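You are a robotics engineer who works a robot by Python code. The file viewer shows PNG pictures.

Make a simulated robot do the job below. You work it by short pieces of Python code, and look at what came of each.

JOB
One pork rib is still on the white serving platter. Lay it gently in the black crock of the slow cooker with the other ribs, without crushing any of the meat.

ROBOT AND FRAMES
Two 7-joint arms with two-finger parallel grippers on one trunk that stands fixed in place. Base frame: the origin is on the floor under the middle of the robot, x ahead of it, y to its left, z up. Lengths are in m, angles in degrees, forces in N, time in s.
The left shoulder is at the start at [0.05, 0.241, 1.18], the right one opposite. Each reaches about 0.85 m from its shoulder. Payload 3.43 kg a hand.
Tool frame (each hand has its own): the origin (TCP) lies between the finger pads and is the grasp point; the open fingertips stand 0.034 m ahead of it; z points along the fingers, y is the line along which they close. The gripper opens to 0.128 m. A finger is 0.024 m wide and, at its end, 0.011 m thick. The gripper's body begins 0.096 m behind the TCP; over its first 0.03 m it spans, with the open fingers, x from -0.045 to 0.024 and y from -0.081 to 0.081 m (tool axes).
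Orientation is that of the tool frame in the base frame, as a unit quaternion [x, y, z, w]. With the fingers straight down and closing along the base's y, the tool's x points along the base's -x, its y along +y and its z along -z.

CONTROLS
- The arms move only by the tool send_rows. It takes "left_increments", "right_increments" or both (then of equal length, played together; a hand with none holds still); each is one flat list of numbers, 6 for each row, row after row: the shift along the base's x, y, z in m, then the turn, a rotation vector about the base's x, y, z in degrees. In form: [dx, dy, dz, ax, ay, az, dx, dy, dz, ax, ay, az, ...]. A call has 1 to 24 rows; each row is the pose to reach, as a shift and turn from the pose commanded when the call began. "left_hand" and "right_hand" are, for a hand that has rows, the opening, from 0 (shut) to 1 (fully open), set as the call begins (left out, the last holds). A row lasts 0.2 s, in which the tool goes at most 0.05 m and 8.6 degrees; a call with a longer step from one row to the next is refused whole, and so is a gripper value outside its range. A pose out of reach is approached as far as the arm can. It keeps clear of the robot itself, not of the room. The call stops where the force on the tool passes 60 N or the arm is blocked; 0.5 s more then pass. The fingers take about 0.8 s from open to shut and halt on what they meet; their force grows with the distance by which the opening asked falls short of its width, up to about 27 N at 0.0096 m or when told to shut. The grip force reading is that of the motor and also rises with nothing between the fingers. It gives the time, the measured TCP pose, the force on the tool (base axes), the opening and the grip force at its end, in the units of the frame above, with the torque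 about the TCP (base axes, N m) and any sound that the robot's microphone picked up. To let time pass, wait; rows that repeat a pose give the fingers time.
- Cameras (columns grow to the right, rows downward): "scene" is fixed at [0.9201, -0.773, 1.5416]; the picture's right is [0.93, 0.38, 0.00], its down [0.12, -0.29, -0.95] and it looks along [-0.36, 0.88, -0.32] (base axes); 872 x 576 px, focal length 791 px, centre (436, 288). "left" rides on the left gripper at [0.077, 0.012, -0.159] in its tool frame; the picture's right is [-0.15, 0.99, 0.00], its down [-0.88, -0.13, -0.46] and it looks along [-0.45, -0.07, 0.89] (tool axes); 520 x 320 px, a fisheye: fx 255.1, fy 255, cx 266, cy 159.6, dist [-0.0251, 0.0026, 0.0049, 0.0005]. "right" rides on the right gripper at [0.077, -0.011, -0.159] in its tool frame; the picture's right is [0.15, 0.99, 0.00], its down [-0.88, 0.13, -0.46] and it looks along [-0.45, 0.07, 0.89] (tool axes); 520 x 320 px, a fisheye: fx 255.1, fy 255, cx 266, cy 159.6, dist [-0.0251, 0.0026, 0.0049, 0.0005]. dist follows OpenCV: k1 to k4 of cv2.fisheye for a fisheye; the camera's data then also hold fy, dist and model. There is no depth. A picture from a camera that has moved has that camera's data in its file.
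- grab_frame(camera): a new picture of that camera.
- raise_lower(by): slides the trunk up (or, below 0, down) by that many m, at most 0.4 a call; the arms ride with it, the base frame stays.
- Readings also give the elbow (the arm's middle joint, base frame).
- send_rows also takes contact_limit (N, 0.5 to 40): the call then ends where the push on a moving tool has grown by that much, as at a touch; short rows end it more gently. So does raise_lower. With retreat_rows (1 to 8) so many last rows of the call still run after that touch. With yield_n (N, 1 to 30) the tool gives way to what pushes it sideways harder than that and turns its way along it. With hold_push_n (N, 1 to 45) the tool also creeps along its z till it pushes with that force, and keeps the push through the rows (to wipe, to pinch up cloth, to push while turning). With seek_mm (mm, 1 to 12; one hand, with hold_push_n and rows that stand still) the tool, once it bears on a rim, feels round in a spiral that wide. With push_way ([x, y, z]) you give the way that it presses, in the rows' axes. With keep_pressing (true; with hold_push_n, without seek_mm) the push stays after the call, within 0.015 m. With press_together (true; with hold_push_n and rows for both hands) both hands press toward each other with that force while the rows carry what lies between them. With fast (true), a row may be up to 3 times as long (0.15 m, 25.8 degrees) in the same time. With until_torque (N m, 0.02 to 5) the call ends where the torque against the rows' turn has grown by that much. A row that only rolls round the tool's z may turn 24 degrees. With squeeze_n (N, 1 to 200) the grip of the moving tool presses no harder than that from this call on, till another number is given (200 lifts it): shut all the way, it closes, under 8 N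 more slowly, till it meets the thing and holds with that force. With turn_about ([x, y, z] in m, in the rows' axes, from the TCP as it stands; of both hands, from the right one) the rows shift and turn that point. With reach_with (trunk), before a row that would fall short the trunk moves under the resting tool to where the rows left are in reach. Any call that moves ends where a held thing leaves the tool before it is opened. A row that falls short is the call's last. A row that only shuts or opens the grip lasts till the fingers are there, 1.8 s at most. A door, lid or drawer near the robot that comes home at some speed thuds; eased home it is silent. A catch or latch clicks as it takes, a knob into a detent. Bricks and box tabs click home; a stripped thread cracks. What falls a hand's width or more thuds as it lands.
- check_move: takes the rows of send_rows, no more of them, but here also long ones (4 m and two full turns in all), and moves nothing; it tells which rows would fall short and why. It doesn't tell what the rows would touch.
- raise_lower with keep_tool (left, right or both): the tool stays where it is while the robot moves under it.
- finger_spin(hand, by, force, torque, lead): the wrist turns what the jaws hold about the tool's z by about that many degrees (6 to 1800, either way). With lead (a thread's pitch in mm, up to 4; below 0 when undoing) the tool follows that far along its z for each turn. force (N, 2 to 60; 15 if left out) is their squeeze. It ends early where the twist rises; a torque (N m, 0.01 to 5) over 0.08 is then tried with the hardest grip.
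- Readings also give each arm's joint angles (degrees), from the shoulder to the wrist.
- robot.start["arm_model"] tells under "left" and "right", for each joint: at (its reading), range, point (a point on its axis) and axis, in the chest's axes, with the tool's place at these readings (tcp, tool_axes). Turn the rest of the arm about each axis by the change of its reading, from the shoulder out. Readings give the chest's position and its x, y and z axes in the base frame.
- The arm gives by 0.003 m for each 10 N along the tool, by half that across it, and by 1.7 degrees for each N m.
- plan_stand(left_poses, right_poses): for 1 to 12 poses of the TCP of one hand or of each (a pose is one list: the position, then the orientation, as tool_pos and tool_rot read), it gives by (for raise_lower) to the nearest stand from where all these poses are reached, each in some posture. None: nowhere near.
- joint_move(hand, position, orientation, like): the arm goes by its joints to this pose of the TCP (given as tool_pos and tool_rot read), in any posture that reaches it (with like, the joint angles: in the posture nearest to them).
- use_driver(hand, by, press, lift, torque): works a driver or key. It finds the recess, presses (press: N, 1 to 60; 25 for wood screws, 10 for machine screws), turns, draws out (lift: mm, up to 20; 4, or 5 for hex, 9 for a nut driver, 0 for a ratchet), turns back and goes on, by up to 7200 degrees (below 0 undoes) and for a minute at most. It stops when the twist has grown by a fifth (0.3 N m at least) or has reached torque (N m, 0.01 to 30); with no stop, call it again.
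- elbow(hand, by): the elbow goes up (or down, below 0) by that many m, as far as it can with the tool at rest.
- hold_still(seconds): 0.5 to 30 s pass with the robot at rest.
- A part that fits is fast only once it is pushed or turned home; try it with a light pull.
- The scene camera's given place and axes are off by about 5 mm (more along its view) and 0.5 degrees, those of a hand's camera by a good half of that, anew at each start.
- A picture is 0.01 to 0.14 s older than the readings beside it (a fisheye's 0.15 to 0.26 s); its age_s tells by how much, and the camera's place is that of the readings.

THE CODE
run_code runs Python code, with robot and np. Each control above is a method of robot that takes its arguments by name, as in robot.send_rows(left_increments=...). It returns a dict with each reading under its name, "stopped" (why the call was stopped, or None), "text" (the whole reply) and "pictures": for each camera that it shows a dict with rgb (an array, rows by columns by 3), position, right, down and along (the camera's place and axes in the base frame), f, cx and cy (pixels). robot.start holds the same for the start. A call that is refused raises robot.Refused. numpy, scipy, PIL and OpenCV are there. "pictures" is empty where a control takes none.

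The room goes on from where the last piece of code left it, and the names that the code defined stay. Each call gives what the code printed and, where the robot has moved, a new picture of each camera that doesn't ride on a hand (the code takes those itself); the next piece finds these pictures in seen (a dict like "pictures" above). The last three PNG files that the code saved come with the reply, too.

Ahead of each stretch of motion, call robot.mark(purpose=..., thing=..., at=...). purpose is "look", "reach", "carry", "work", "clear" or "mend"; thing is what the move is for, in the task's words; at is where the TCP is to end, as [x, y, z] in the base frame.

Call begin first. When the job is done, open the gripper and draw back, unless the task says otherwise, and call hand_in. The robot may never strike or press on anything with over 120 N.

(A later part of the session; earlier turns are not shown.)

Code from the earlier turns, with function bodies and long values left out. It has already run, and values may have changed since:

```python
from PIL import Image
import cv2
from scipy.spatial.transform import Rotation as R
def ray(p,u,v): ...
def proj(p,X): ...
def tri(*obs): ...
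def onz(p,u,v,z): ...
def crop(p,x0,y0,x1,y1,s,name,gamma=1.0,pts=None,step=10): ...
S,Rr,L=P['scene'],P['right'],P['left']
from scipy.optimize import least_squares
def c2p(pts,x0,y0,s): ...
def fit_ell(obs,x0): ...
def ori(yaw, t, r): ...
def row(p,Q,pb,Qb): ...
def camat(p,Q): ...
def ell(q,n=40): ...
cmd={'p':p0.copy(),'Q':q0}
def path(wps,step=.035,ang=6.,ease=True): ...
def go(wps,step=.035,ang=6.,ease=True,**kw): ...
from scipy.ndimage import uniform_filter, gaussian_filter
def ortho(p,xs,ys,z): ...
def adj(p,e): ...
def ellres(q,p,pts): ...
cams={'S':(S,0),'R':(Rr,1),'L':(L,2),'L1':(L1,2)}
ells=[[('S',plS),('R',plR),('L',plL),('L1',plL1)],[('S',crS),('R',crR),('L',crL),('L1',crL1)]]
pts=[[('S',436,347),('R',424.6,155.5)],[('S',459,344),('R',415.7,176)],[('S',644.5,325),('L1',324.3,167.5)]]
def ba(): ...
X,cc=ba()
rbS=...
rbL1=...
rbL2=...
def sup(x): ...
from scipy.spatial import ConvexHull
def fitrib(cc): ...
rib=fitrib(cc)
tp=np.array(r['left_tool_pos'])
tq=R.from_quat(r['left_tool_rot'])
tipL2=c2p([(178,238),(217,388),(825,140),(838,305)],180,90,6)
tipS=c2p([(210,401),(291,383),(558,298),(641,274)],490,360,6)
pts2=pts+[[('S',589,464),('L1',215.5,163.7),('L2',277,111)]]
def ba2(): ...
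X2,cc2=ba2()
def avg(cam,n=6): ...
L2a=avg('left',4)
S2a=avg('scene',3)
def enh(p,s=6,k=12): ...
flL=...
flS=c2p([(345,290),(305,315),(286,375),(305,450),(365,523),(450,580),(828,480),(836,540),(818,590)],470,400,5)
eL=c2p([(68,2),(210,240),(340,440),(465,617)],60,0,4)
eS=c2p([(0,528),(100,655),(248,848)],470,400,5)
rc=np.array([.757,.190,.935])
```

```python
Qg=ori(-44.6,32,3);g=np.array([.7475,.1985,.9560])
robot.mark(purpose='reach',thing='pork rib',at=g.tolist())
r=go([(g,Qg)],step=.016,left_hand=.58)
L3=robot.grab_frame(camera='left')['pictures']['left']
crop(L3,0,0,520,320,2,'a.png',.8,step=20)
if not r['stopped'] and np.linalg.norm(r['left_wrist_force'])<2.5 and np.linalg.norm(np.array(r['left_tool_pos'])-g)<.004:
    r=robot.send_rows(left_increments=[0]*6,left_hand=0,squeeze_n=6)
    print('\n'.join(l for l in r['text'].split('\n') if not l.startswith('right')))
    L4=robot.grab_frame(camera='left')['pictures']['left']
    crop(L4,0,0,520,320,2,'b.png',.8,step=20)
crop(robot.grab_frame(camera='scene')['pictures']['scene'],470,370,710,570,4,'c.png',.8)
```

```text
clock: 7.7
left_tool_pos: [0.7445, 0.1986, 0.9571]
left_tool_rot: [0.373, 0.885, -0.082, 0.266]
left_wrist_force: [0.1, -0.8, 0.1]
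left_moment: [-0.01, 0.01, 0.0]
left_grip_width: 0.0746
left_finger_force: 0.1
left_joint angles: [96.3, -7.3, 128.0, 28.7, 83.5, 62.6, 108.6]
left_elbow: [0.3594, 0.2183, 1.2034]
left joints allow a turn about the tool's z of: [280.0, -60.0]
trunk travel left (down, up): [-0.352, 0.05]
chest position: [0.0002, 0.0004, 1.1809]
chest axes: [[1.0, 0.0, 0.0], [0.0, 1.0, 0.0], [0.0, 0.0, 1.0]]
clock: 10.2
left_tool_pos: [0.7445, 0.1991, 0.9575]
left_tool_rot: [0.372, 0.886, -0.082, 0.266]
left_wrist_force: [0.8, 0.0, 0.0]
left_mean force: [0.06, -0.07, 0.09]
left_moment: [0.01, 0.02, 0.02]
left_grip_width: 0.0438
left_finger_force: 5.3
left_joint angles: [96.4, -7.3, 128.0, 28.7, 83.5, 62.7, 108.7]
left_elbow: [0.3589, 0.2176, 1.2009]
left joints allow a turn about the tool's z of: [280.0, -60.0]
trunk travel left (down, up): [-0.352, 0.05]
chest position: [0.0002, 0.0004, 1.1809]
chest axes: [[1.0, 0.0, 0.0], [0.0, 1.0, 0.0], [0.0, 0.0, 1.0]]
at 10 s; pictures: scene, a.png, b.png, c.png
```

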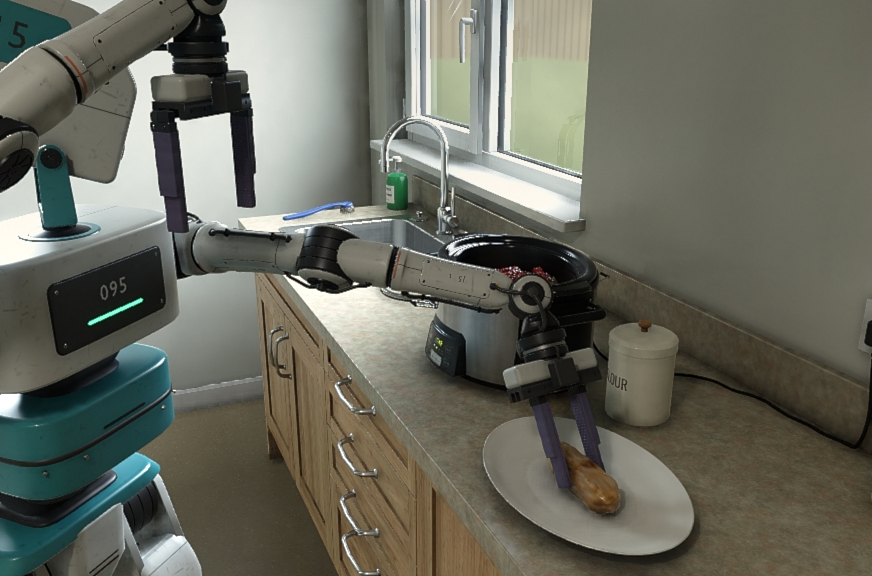

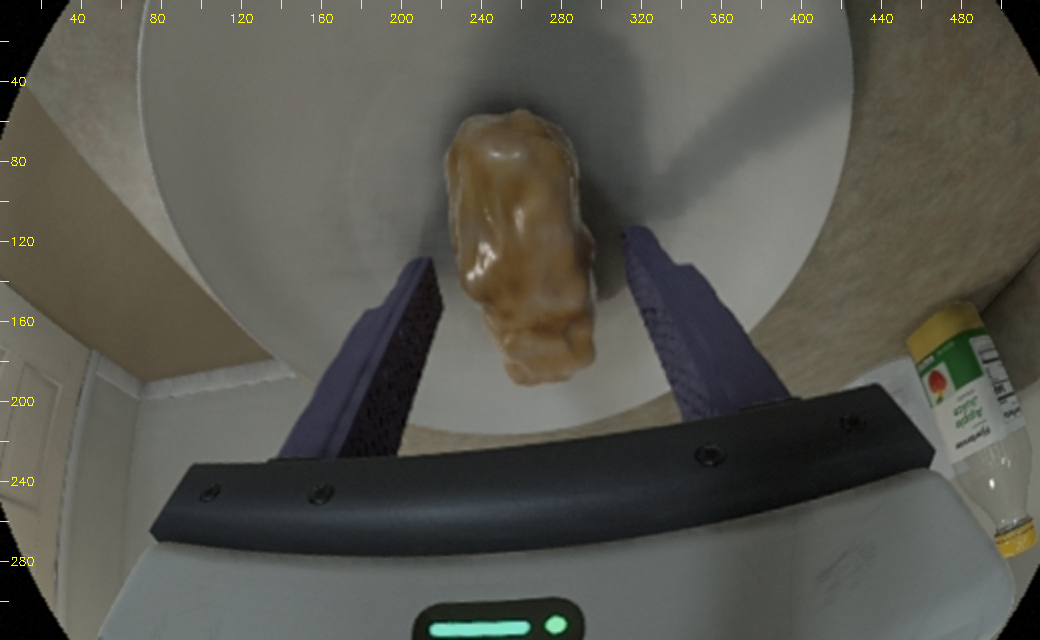

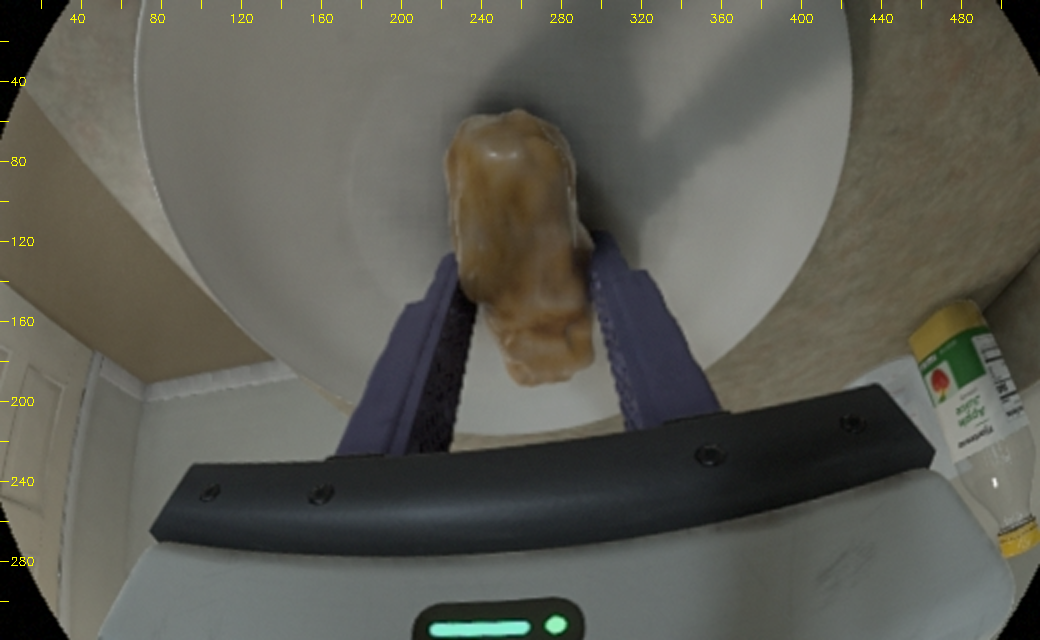

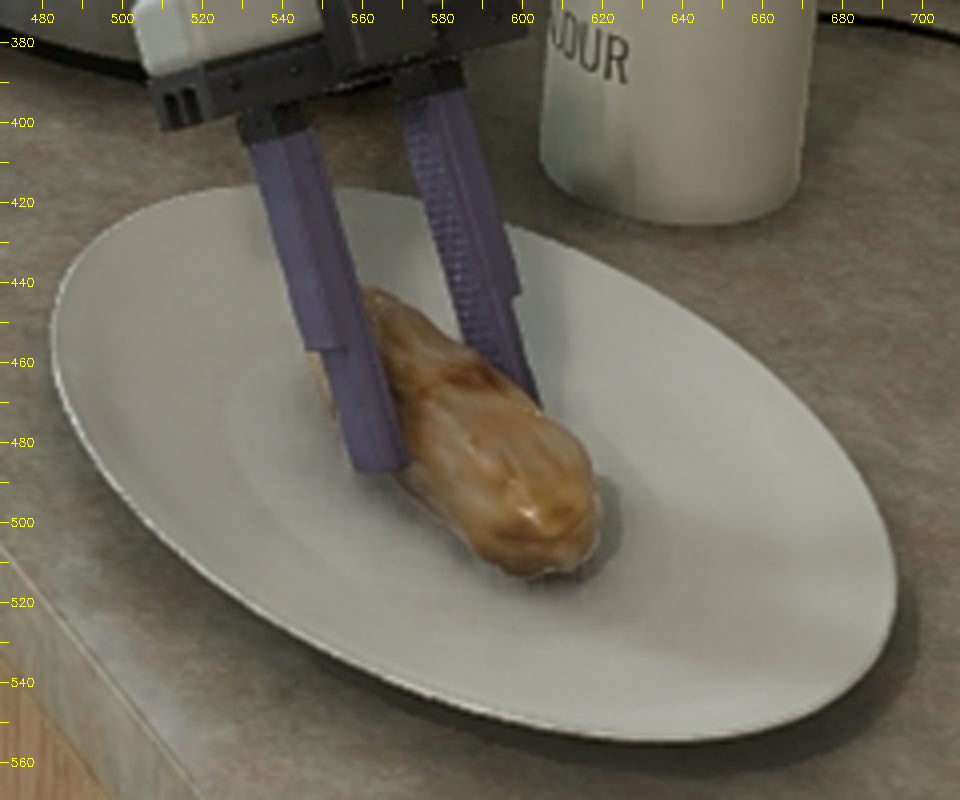

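```python
robot.mark(purpose='carry',thing='pork rib',at=[.53,.605,1.09])
r=go([(g+[-.006,.004,.045],Qg)],step=.012)
L5=robot.grab_frame(camera='left')['pictures']['left']
crop(L5,0,0,520,320,2,'a.png',.8,step=20)
crop(robot.grab_frame(camera='scene')['pictures']['scene'],470,330,710,570,4,'c.png',.8)
# heap heights with the refined cameras
xs=np.arange(.37,.70,.001);ys=np.arange(.77,.44,-.001);zs=np.arange(.98,1.12,.002)
def sweep(A,B,sa,sb):
    sc=[]
    for z in zs:
        a=gaussian_filter(ortho(A,xs,ys,z).astype(float),(sa,sa,0));b=gaussian_filter(ortho(B,xs,ys,z).astype(float),(sb,sb,0))
        a-=gaussian_filter(a,(8,8,0));b-=gaussian_filter(b,(8,8,0))
        u=lambda x:gaussian_filter(x.sum(2),7)
        sc.append(u(a*b)/np.sqrt(u(a*a)*u(b*b)+1))
    sc=np.array(sc);return zs[sc.argmax(0)],sc.max(0)
Z,C=sweep(cc2['L'],cc2['L1'],.7,1.3);Zr,Cr=sweep(cc2['R'],cc2['L1'],1.3,2)
im=cv2.resize((255*(ortho(cc2['L1'],xs,ys,1.045)/255.)**.6).astype(np.uint8),None,fx=3,fy=3)
for i in range(0,len(ys),15):
    for j in range(0,len(xs),15):
        if C[i,j]>.65:cv2.putText(im,'%d'%round(Z[i,j]*1000-1000),(j*3-8,i*3),0,.45,(0,255,255),1)
        if Cr[i,j]>.55:cv2.putText(im,'%d'%round(Zr[i,j]*1000-1000),(j*3-8,i*3+14),0,.45,(255,255,0),1)
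E=ell(X2[24:30]);cv2.polylines(im,[np.c_[(E[:,0]-.37)*3000,(.77-E[:,1])*3000].astype(np.int32)],True,(0,255,0),1)
Image.fromarray(im).save('b.png')
```

```text
clock: 11.6
left_tool_pos: [0.74, 0.2033, 1.0034]
left_tool_rot: [0.372, 0.886, -0.082, 0.265]
left_wrist_force: [0.0, 0.4, -1.4]
left_moment: [0.04, 0.03, 0.01]
left_grip_width: 0.0432
left_finger_force: 4.4
left_joint angles: [101.9, -8.9, 127.1, 33.3, 83.3, 66.4, 108.4]
left_elbow: [0.3551, 0.2112, 1.2318]
left joints allow a turn about the tool's z of: [280.0, -60.0]
trunk travel left (down, up): [-0.352, 0.05]
chest position: [0.0004, 0.0004, 1.1809]
chest axes: [[1.0, 0.0, -0.0002], [0.0, 1.0, -0.0001], [0.0002, 0.0001, 1.0]]
at 12 s; pictures: scene, a.png, c.png, b.png
```

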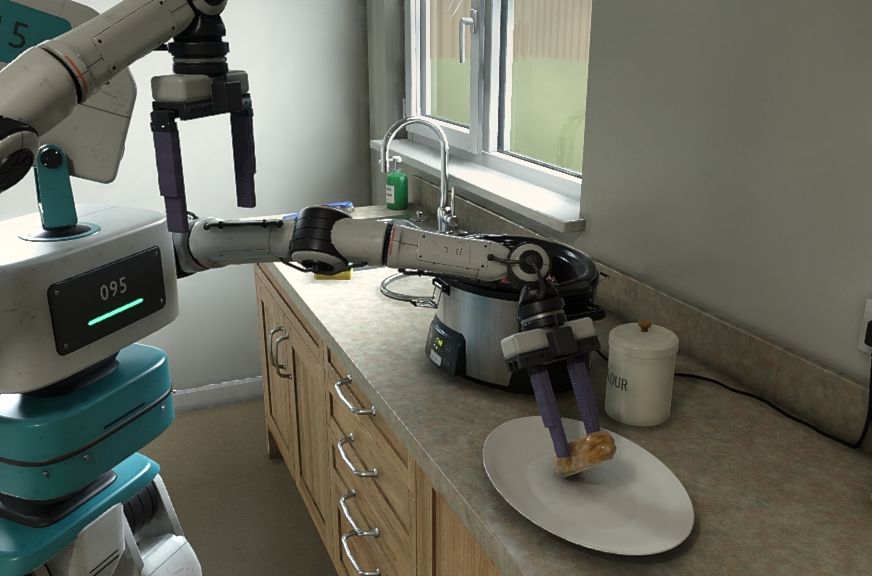

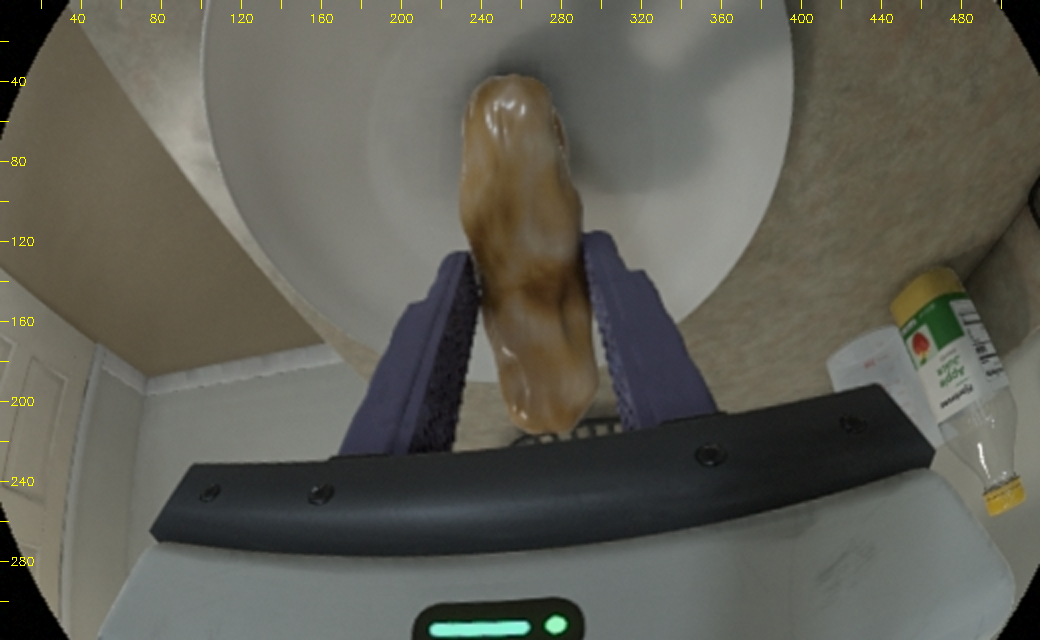

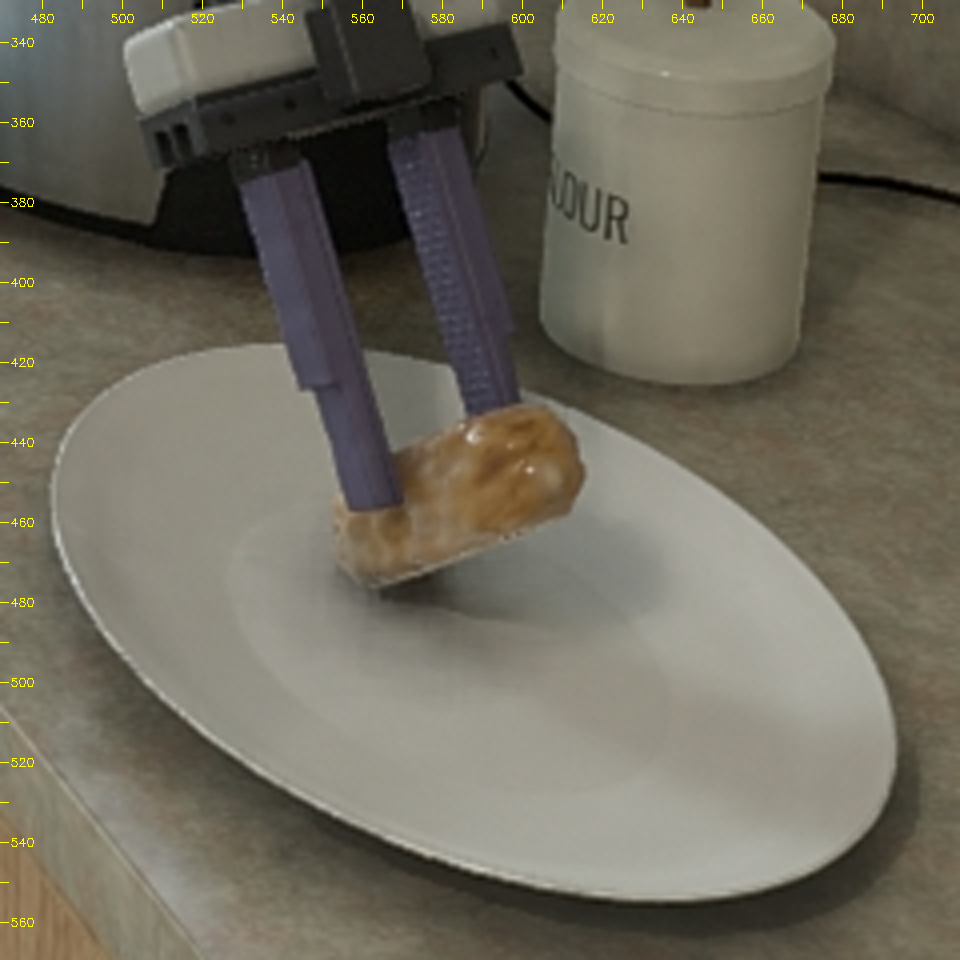

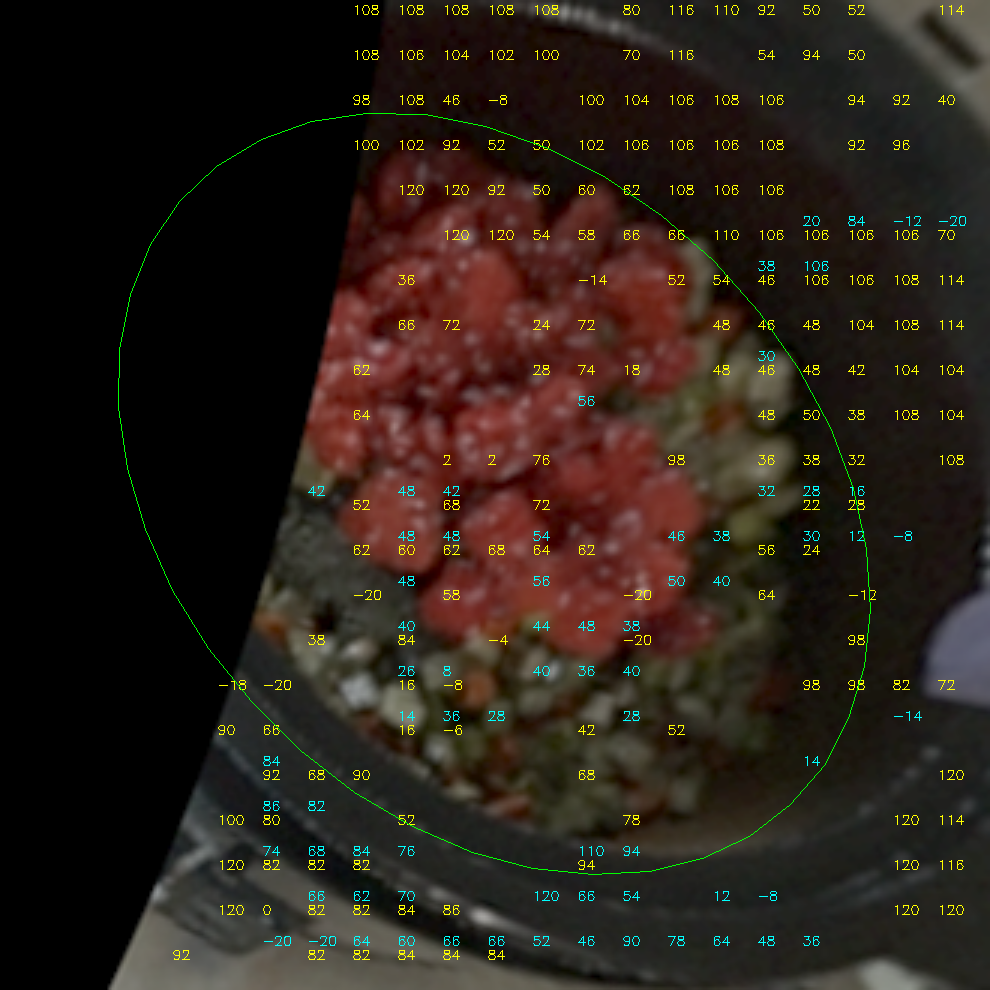

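```python
L5a=avg('left',3);S5=avg('scene',2)
print(np.abs(L5a['f32']-L5['rgb'])[30:220,225:305].mean())
a=cv2.resize(L4['rgb'][25:230,200:330],None,fx=4,fy=4,interpolation=cv2.INTER_CUBIC);b=cv2.resize(L5a['rgb'][25:230,200:330],None,fx=4,fy=4,interpolation=cv2.INTER_CUBIC)
c=cv2.resize(L3['rgb'][25:230,200:330],None,fx=4,fy=4,interpolation=cv2.INTER_CUBIC)
Image.fromarray(np.clip(np.hstack([c,a,b])*1.6,0,255).astype(np.uint8)).save('a.png')
crop(S5,535,410,635,500,10,'b.png',.8)
```

```text
3.4565277777777776
at 12 s; pictures: a.png, b.png
```

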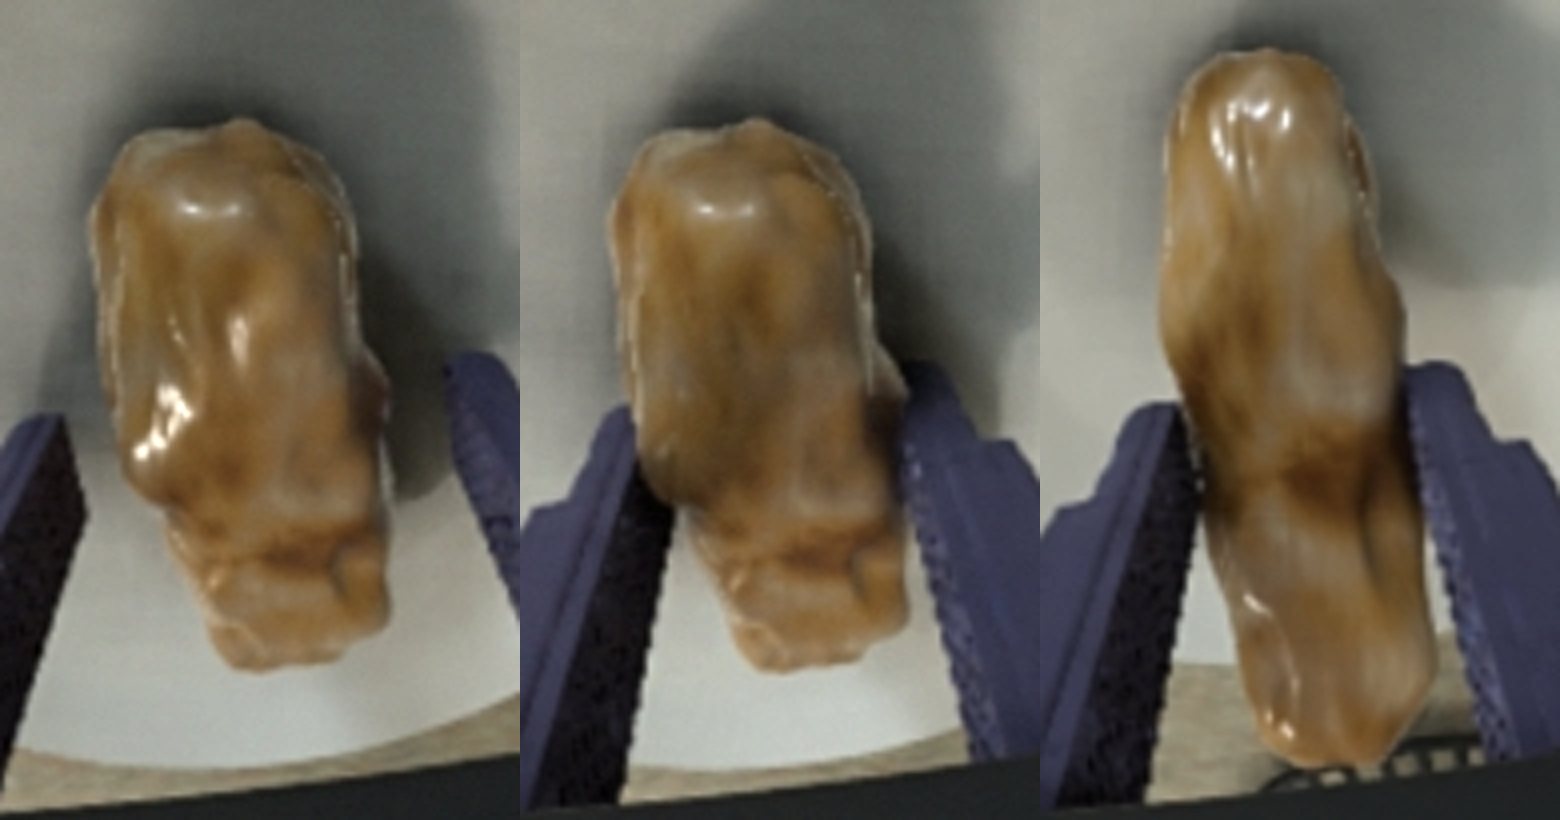

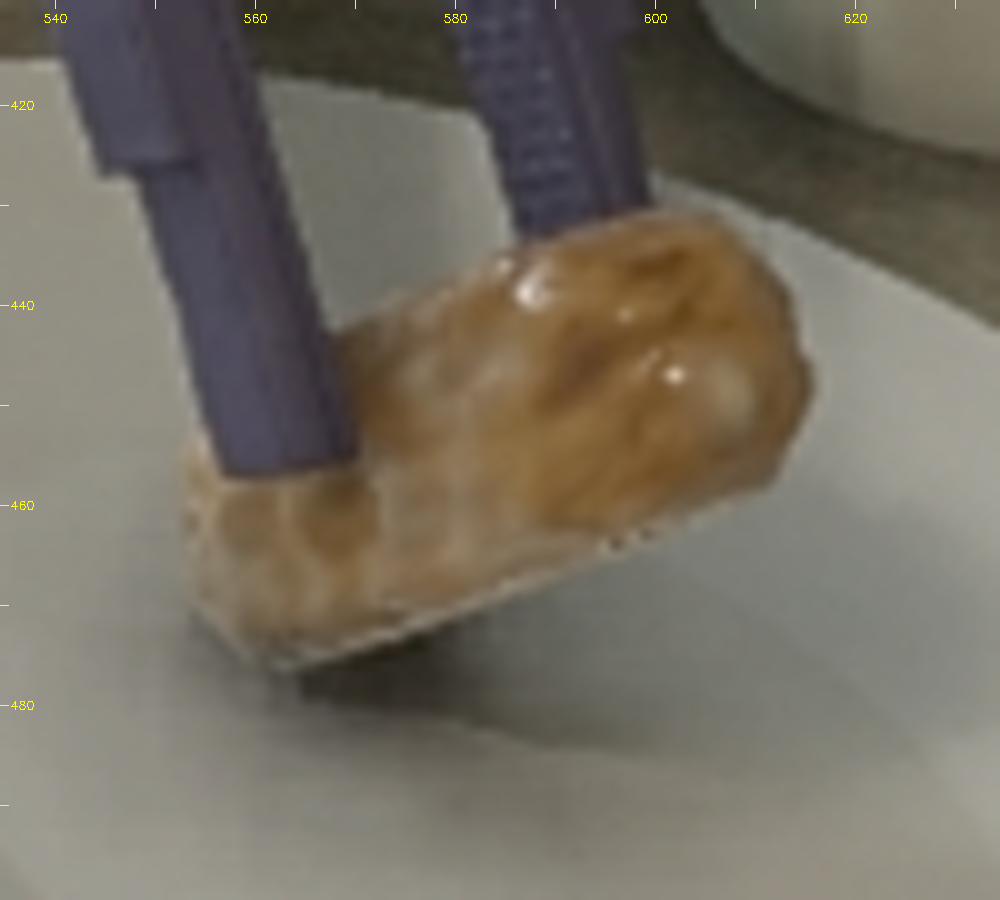

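```python
rb5S=c2p([(188,460),(190,590),(225,635),(270,672),(350,655),(450,615),(560,572),(670,528),(770,488),(805,425),(815,380),(795,305),(755,245),(710,215),(650,210),(540,237),(440,288),(350,328)],535,410,10)
rb5L=c2p([(1268,48),(1325,62),(1355,125),(1378,210),(1400,300),(1405,360),(1425,540),(1437,670),(1405,735),(1372,765),(1295,765),(1255,735),(1228,640),(1208,550),(1180,390),(1160,310),(1164,200),(1178,100),(1215,58)],200-260,25,4)
rb4L=c2p([(760,118),(830,155),(868,215),(878,330),(905,385),(908,610),(862,652),(775,672),(735,648),(712,585),(640,440),(620,330),(608,220),(650,135)],200-130,25,4)
cS=adj(S,X2[:6]);c5=adj(L5a,X2[12:18]);c4=adj(L4,X2[12:18])
ax=np.array([np.cos(np.radians(-44.6)),np.sin(np.radians(-44.6)),0]);lat=np.array([-ax[1],ax[0],0])
def shape(s):
    u,v=np.meshgrid(np.linspace(-np.pi/2,np.pi/2,41),np.linspace(0,2*np.pi,61))
    sp=lambda a,e:np.sign(a)*abs(a)**e
    Pn=np.stack([s[0]*sp(np.sin(u),.45),s[1]*sp(np.cos(u),.45)*sp(np.cos(v),.6),s[2]*sp(np.cos(u),.45)*sp(np.sin(v),.6)],-1).reshape(-1,3)
    Pn[:,2]=np.maximum(Pn[:,2],-s[3]);return Pn
def rs(x):
    Pn=shape(x[:4]);o=[]
    A=R.from_euler('z',x[6]).apply(Pn)+[x[4],x[5],.9145+x[3]]
    B=R.from_euler('ZY',[x[10],x[11]]).apply(Pn)+x[7:10]
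    for c,Pq,pp in [(cS,A,rbS),(cc2['L1'],A,rbL1),(cc2['L2'],A,rbL2),(c4,A,rb4L),(cS,B,rb5S),(c5,B,rb5L)]:
        h=ConvexHull(proj(c,Pq)).equations
        o+=list((np.array(pp)@h[:,:2].T+h[:,2]).max(1))
    return o
f=least_squares(rs,[.072,.022,.025,.017,.757,.19,-.78,.755,.193,.97,-.78,-.55],x_scale=.01,diff_step=1e-4,loss='soft_l1');x=f.x
print(x.round(4),np.degrees(x[[6,10,11]]),np.std(f.fun))
cA=np.array([x[4],x[5],.9145+x[3]]);cB=x[7:10]
t4=np.array([.7445,.1991,.9575]);t5=np.array(r['left_tool_pos'])
a2=np.array([(cA-t4)@ax,(cA-t4)[2]]);b2=np.array([(cB-t5)@ax,(cB-t5)[2]]);th=-x[11]
M=np.array([[np.cos(th),-np.sin(th)],[np.sin(th),np.cos(th)]])
pv=np.linalg.solve(np.eye(2)-M,b2-M@a2);print('centre before/after',a2,b2,'pivot',pv,'pivot from centre',pv-a2)
print('tip corners',[(round(v@ax,4),round(v[2],4)) for v in Qg.apply([[.012,0,.034],[-.012,0,.034]])])
print('lowest',(R.from_euler('ZY',[x[10],x[11]]).apply(shape(x[:4]))+cB)[:,2].min())
```

```text
[ 0.0748  0.0225  0.0209  0.0195  0.758   0.1895 -0.7871  0.7559  0.1912
  0.9686 -0.864  -0.7143] [-45.09853856 -49.50421839 -40.92785009] 1.281697098229153
centre before/after [ 0.01635541 -0.02348906] [ 0.01977825 -0.03481916] pivot [ 0.03324783 -0.02456791] pivot from centre [ 0.01689242 -0.00107885]
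tip corners [(np.float64(0.0078), np.float64(-0.0351)), (np.float64(0.0282), np.float64(-0.0224))]
lowest 0.9110052747744842
at 12 s; pictures: none, as the robot has not moved
```

```python
t=robot.grab_frame(camera='left');print([k for k in t])
h=robot.hold_still(seconds=1.0)
print('\n'.join(l for l in h['text'].split('\n') if not l.startswith('right')))
L6=robot.grab_frame(camera='left')['pictures']['left']
b2=cv2.resize(L6['rgb'][25:230,200:330],None,fx=4,fy=4,interpolation=cv2.INTER_CUBIC)
Image.fromarray(np.clip(np.hstack([b,b2])*1.6,0,255).astype(np.uint8)).save('a.png')
```

```text
['stopped', 'text', 'taken', 'pictures']
clock: 12.6
left_tool_pos: [0.74, 0.2034, 1.0031]
left_tool_rot: [0.372, 0.886, -0.082, 0.265]
left_wrist_force: [0.5, 0.3, -0.4]
left_mean force: [0.08, -0.39, -1.42]
left_moment: [0.05, -0.01, 0.03]
left_grip_width: 0.0432
left_finger_force: 4.2
left_joint angles: [101.9, -8.9, 127.2, 33.3, 83.3, 66.4, 108.3]
left_elbow: [0.3551, 0.2112, 1.2318]
trunk travel left (down, up): [-0.352, 0.05]
chest position: [0.0004, 0.0004, 1.1809]
chest axes: [[1.0, 0.0, -0.0002], [0.0, 1.0, 0.0], [0.0002, 0.0, 1.0]]
at 13 s; pictures: scene, a.png
```

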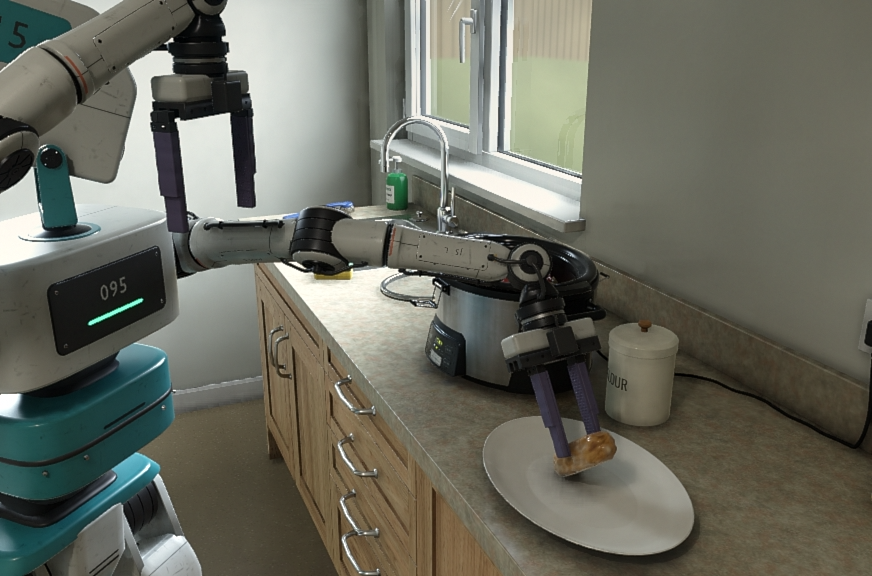

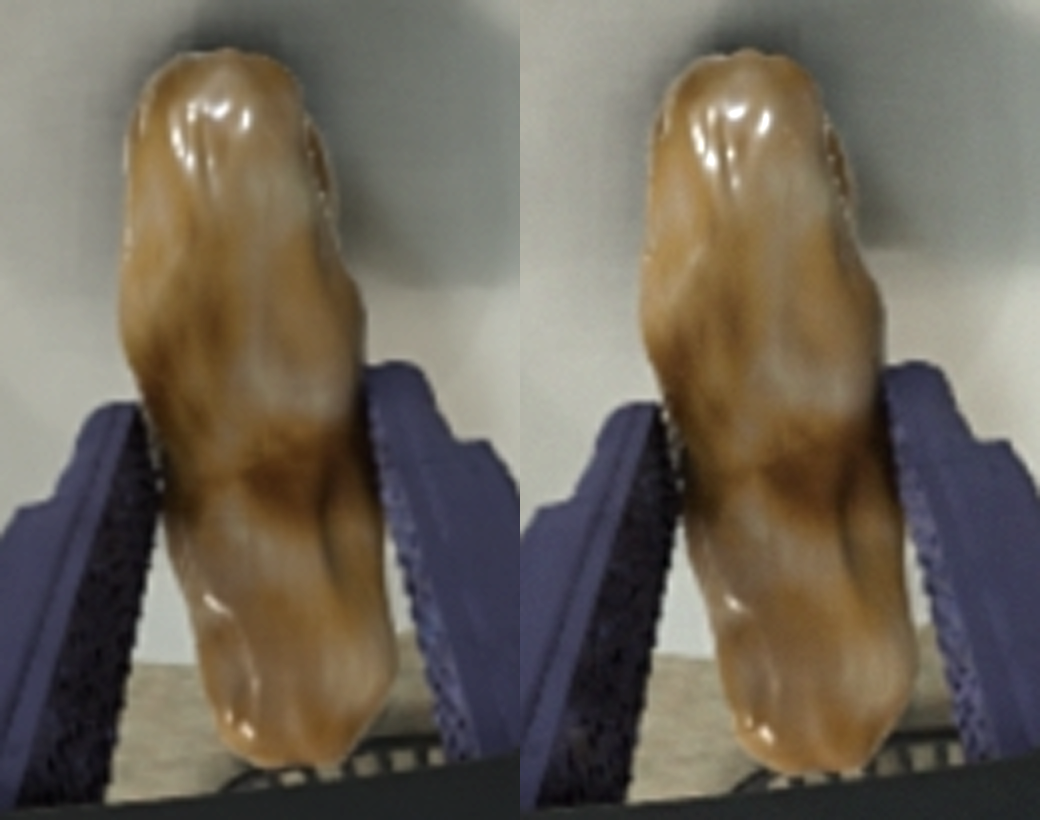

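```python
robot.mark(purpose='mend',thing='pork rib',at=g.tolist())
r=go([(g+[0,0,.03],Qg),(g+[0,0,.0005],Qg)],step=.009)
L7=robot.grab_frame(camera='left')['pictures']['left'];S7=robot.grab_frame(camera='scene')['pictures']['scene']
b2=cv2.resize(L7['rgb'][25:230,200:330],None,fx=4,fy=4,interpolation=cv2.INTER_CUBIC)
Image.fromarray(np.clip(np.hstack([b2,a])*1.6,0,255).astype(np.uint8)).save('a.png')
crop(S7,535,430,635,525,10,'b.png',.8)
```

```text
clock: 14.3
left_tool_pos: [0.7467, 0.2002, 0.9606]
left_tool_rot: [0.373, 0.885, -0.082, 0.267]
left_wrist_force: [1.2, 0.3, 6.0]
left_moment: [-0.13, 0.0, 0.03]
left_grip_width: 0.0435
left_finger_force: 5.0
left_joint angles: [96.1, -7.0, 127.3, 27.7, 84.1, 62.9, 109.2]
left_elbow: [0.3595, 0.2207, 1.1999]
left joints allow a turn about the tool's z of: [280.0, -60.0]
trunk travel left (down, up): [-0.352, 0.05]
chest position: [-0.0003, 0.0002, 1.1811]
chest axes: [[1.0, 0.0, 0.0006], [0.0, 1.0, 0.0002], [-0.0006, -0.0002, 1.0]]
at 14 s; pictures: scene, a.png, b.png
```

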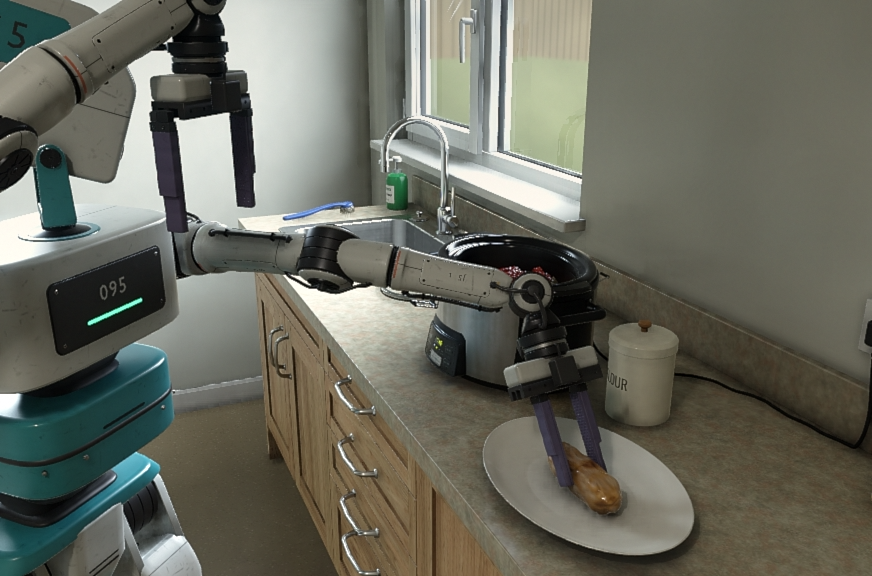

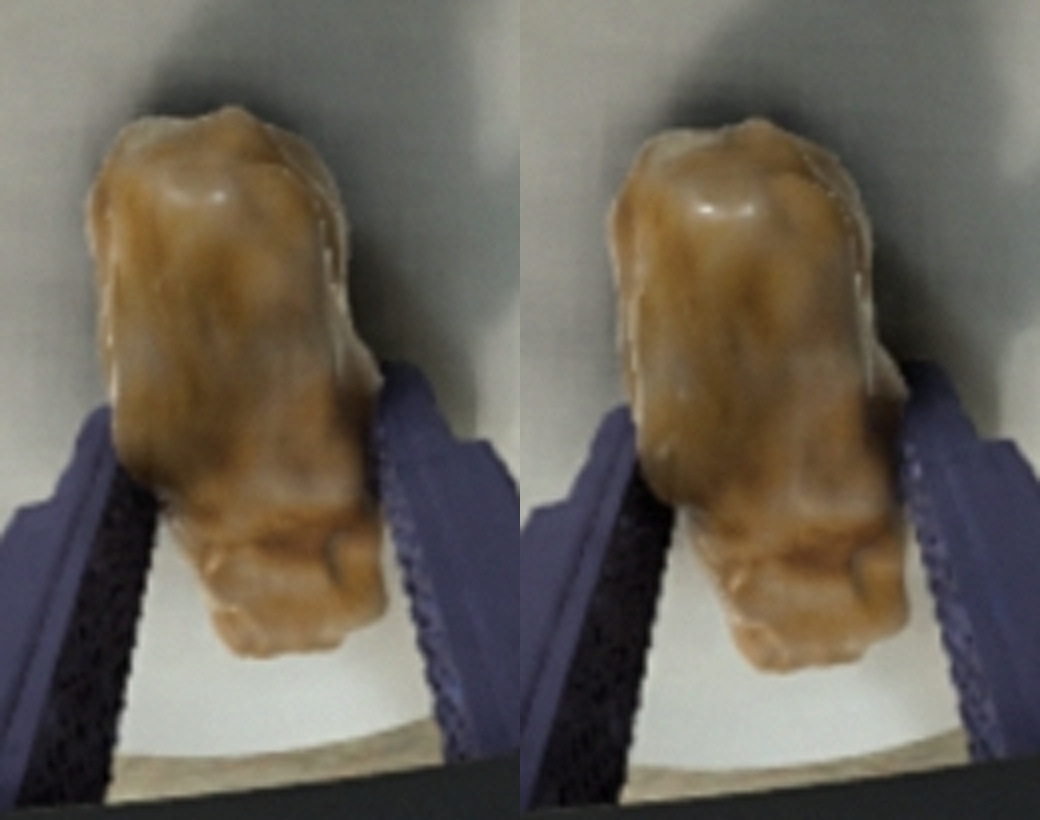

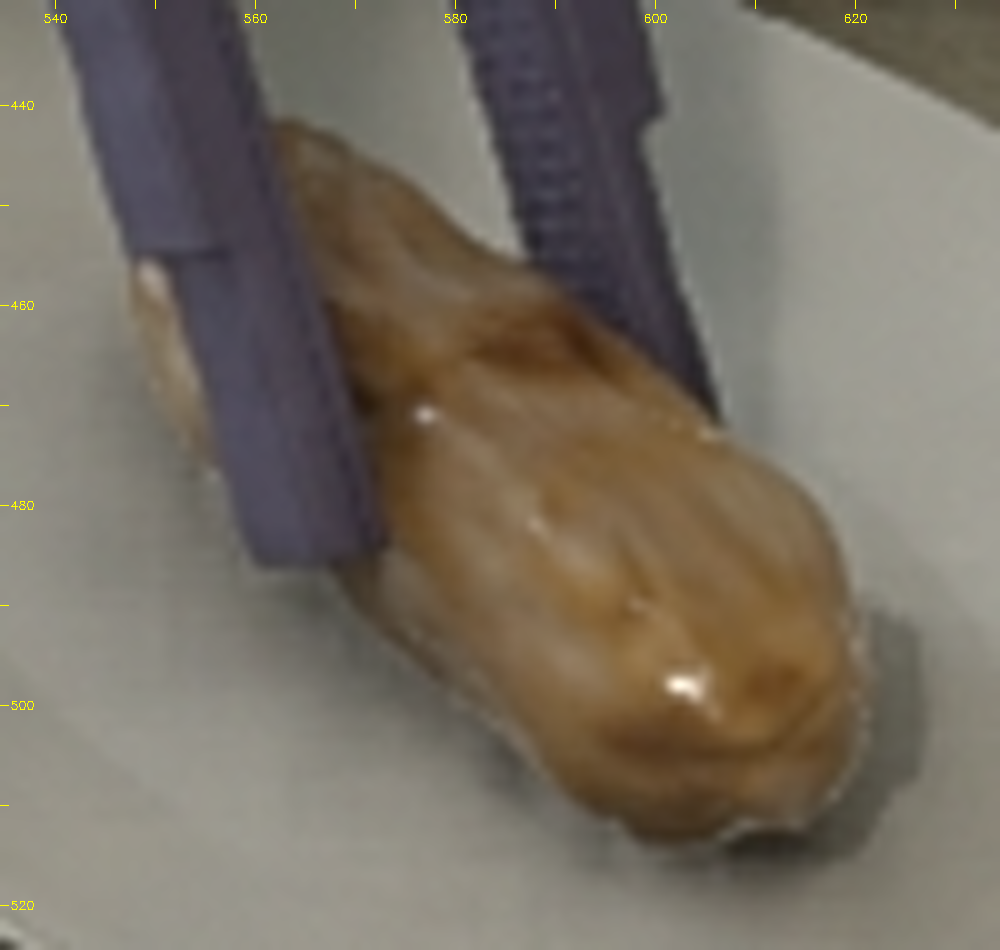

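```python
def show(r): print('\n'.join(l for l in r['text'].split('\n') if not l.startswith(('right','chest','trunk','left joints'))))
g2=np.array([.7405,.2055,.9535]);d=g2-cmd['p']
robot.mark(purpose='mend',thing='pork rib',at=g2.tolist())
r=robot.send_rows(left_increments=[0]*6+[0]*6+list(d*.5)+[0]*3+list(d)+[0]*3,left_hand=.46);show(r);cmd['p']=g2
L8=robot.grab_frame(camera='left')['pictures']['left']
if not r['stopped'] and np.linalg.norm(r['left_wrist_force'])<2.5:
    r=robot.send_rows(left_increments=[0]*6,left_hand=0,squeeze_n=7.5);show(r)
L9=robot.grab_frame(camera='left')['pictures']['left'];S9=robot.grab_frame(camera='scene')['pictures']['scene']
zz=lambda p:cv2.resize(p['rgb'][25:230,200:330],None,fx=4,fy=4,interpolation=cv2.INTER_CUBIC)
Image.fromarray(np.clip(np.hstack([zz(L8),zz(L9),zz(L4)])*1.6,0,255).astype(np.uint8)).save('a.png')
crop(S9,535,430,635,525,8,'b.png',.8)
print('shift along',(np.array(r['left_tool_pos'])-t4)@ax)
```

```text
clock: 16.8
left_tool_pos: [0.739, 0.2056, 0.9534]
left_tool_rot: [0.372, 0.885, -0.081, 0.267]
left_wrist_force: [1.1, 0.4, 0.1]
left_moment: [0.01, 0.02, -0.01]
left_grip_width: 0.0591
left_finger_force: 0.0
left_joint angles: [96.9, -9.7, 124.4, 34.5, 88.9, 63.5, 104.7]
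left_elbow: [0.3524, 0.2066, 1.2059]
clock: 18.6
left_tool_pos: [0.7395, 0.2067, 0.9542]
left_tool_rot: [0.372, 0.885, -0.082, 0.267]
left_wrist_force: [0.2, 0.6, -0.2]
left_mean force: [-0.13, 0.16, 0.11]
left_moment: [-0.03, 0.06, -0.03]
left_grip_width: 0.0433
left_finger_force: 4.5
left_joint angles: [97.0, -9.7, 124.4, 34.7, 88.9, 63.5, 104.6]
left_elbow: [0.3524, 0.2066, 1.2059]
shift along -0.008896493432718217
at 19 s; pictures: scene, a.png, b.png
```

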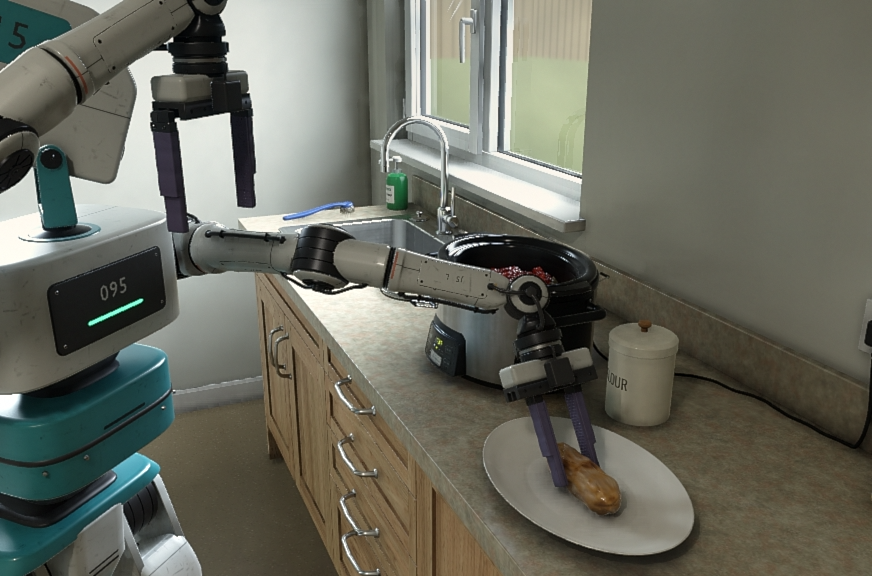

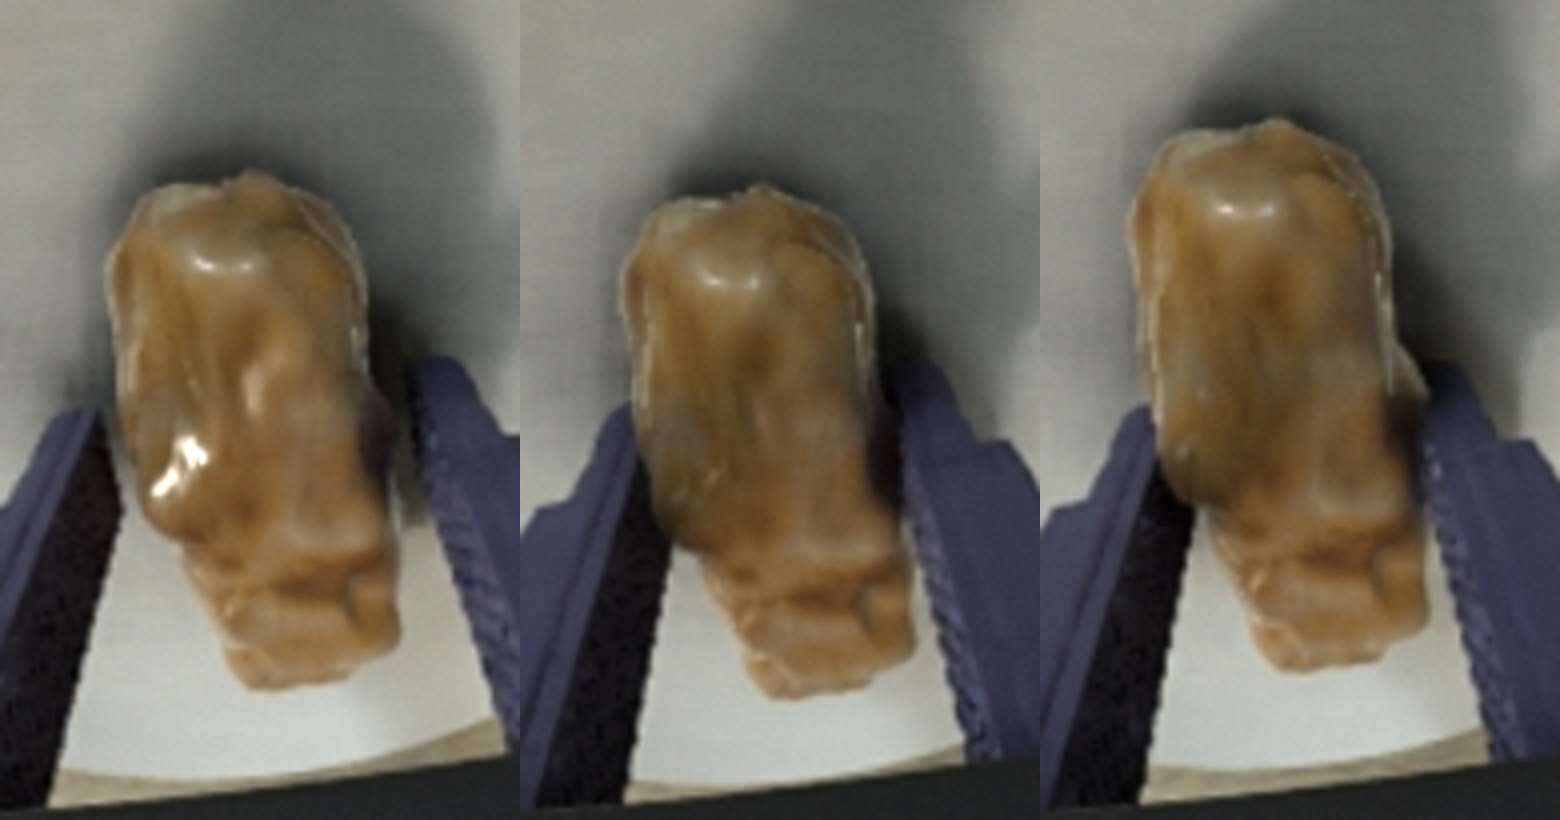

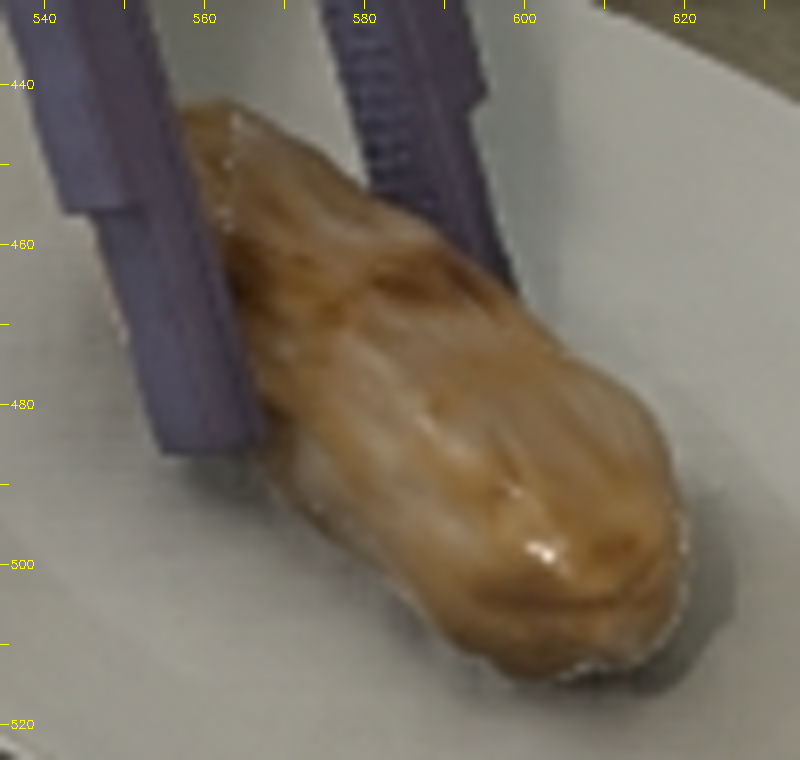

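```python
robot.mark(purpose='carry',thing='pork rib',at=[.525,.61,1.09])
r=go([(g2+[-.003,.002,.035],Qg)],step=.009)
L10=robot.grab_frame(camera='left')['pictures']['left'];S10=robot.grab_frame(camera='scene')['pictures']['scene']
Image.fromarray(np.clip(np.hstack([zz(L9),zz(L10)])*1.6,0,255).astype(np.uint8)).save('a.png')
crop(S10,525,400,645,530,7,'b.png',.8)
```

```text
clock: 20.6
left_tool_pos: [0.7377, 0.2078, 0.9897]
left_tool_rot: [0.372, 0.885, -0.082, 0.267]
left_wrist_force: [0.9, 0.6, 0.2]
left_moment: [0.02, -0.01, 0.02]
left_grip_width: 0.0408
left_finger_force: 0.0
left_joint angles: [100.8, -10.5, 123.6, 36.8, 88.4, 66.6, 105.2]
left_elbow: [0.3523, 0.202, 1.2265]
left joints allow a turn about the tool's z of: [280.0, -60.0]
trunk travel left (down, up): [-0.351, 0.05]
chest position: [0.0005, -0.0005, 1.1795]
chest axes: [[1.0, 0.0, 0.0], [0.0, 1.0, 0.0], [0.0, 0.0, 1.0]]
stopped in row 5 (left hand): the held thing left the tool; the commanded pose is now the measured one
at 21 s; pictures: scene, a.png, b.png
```

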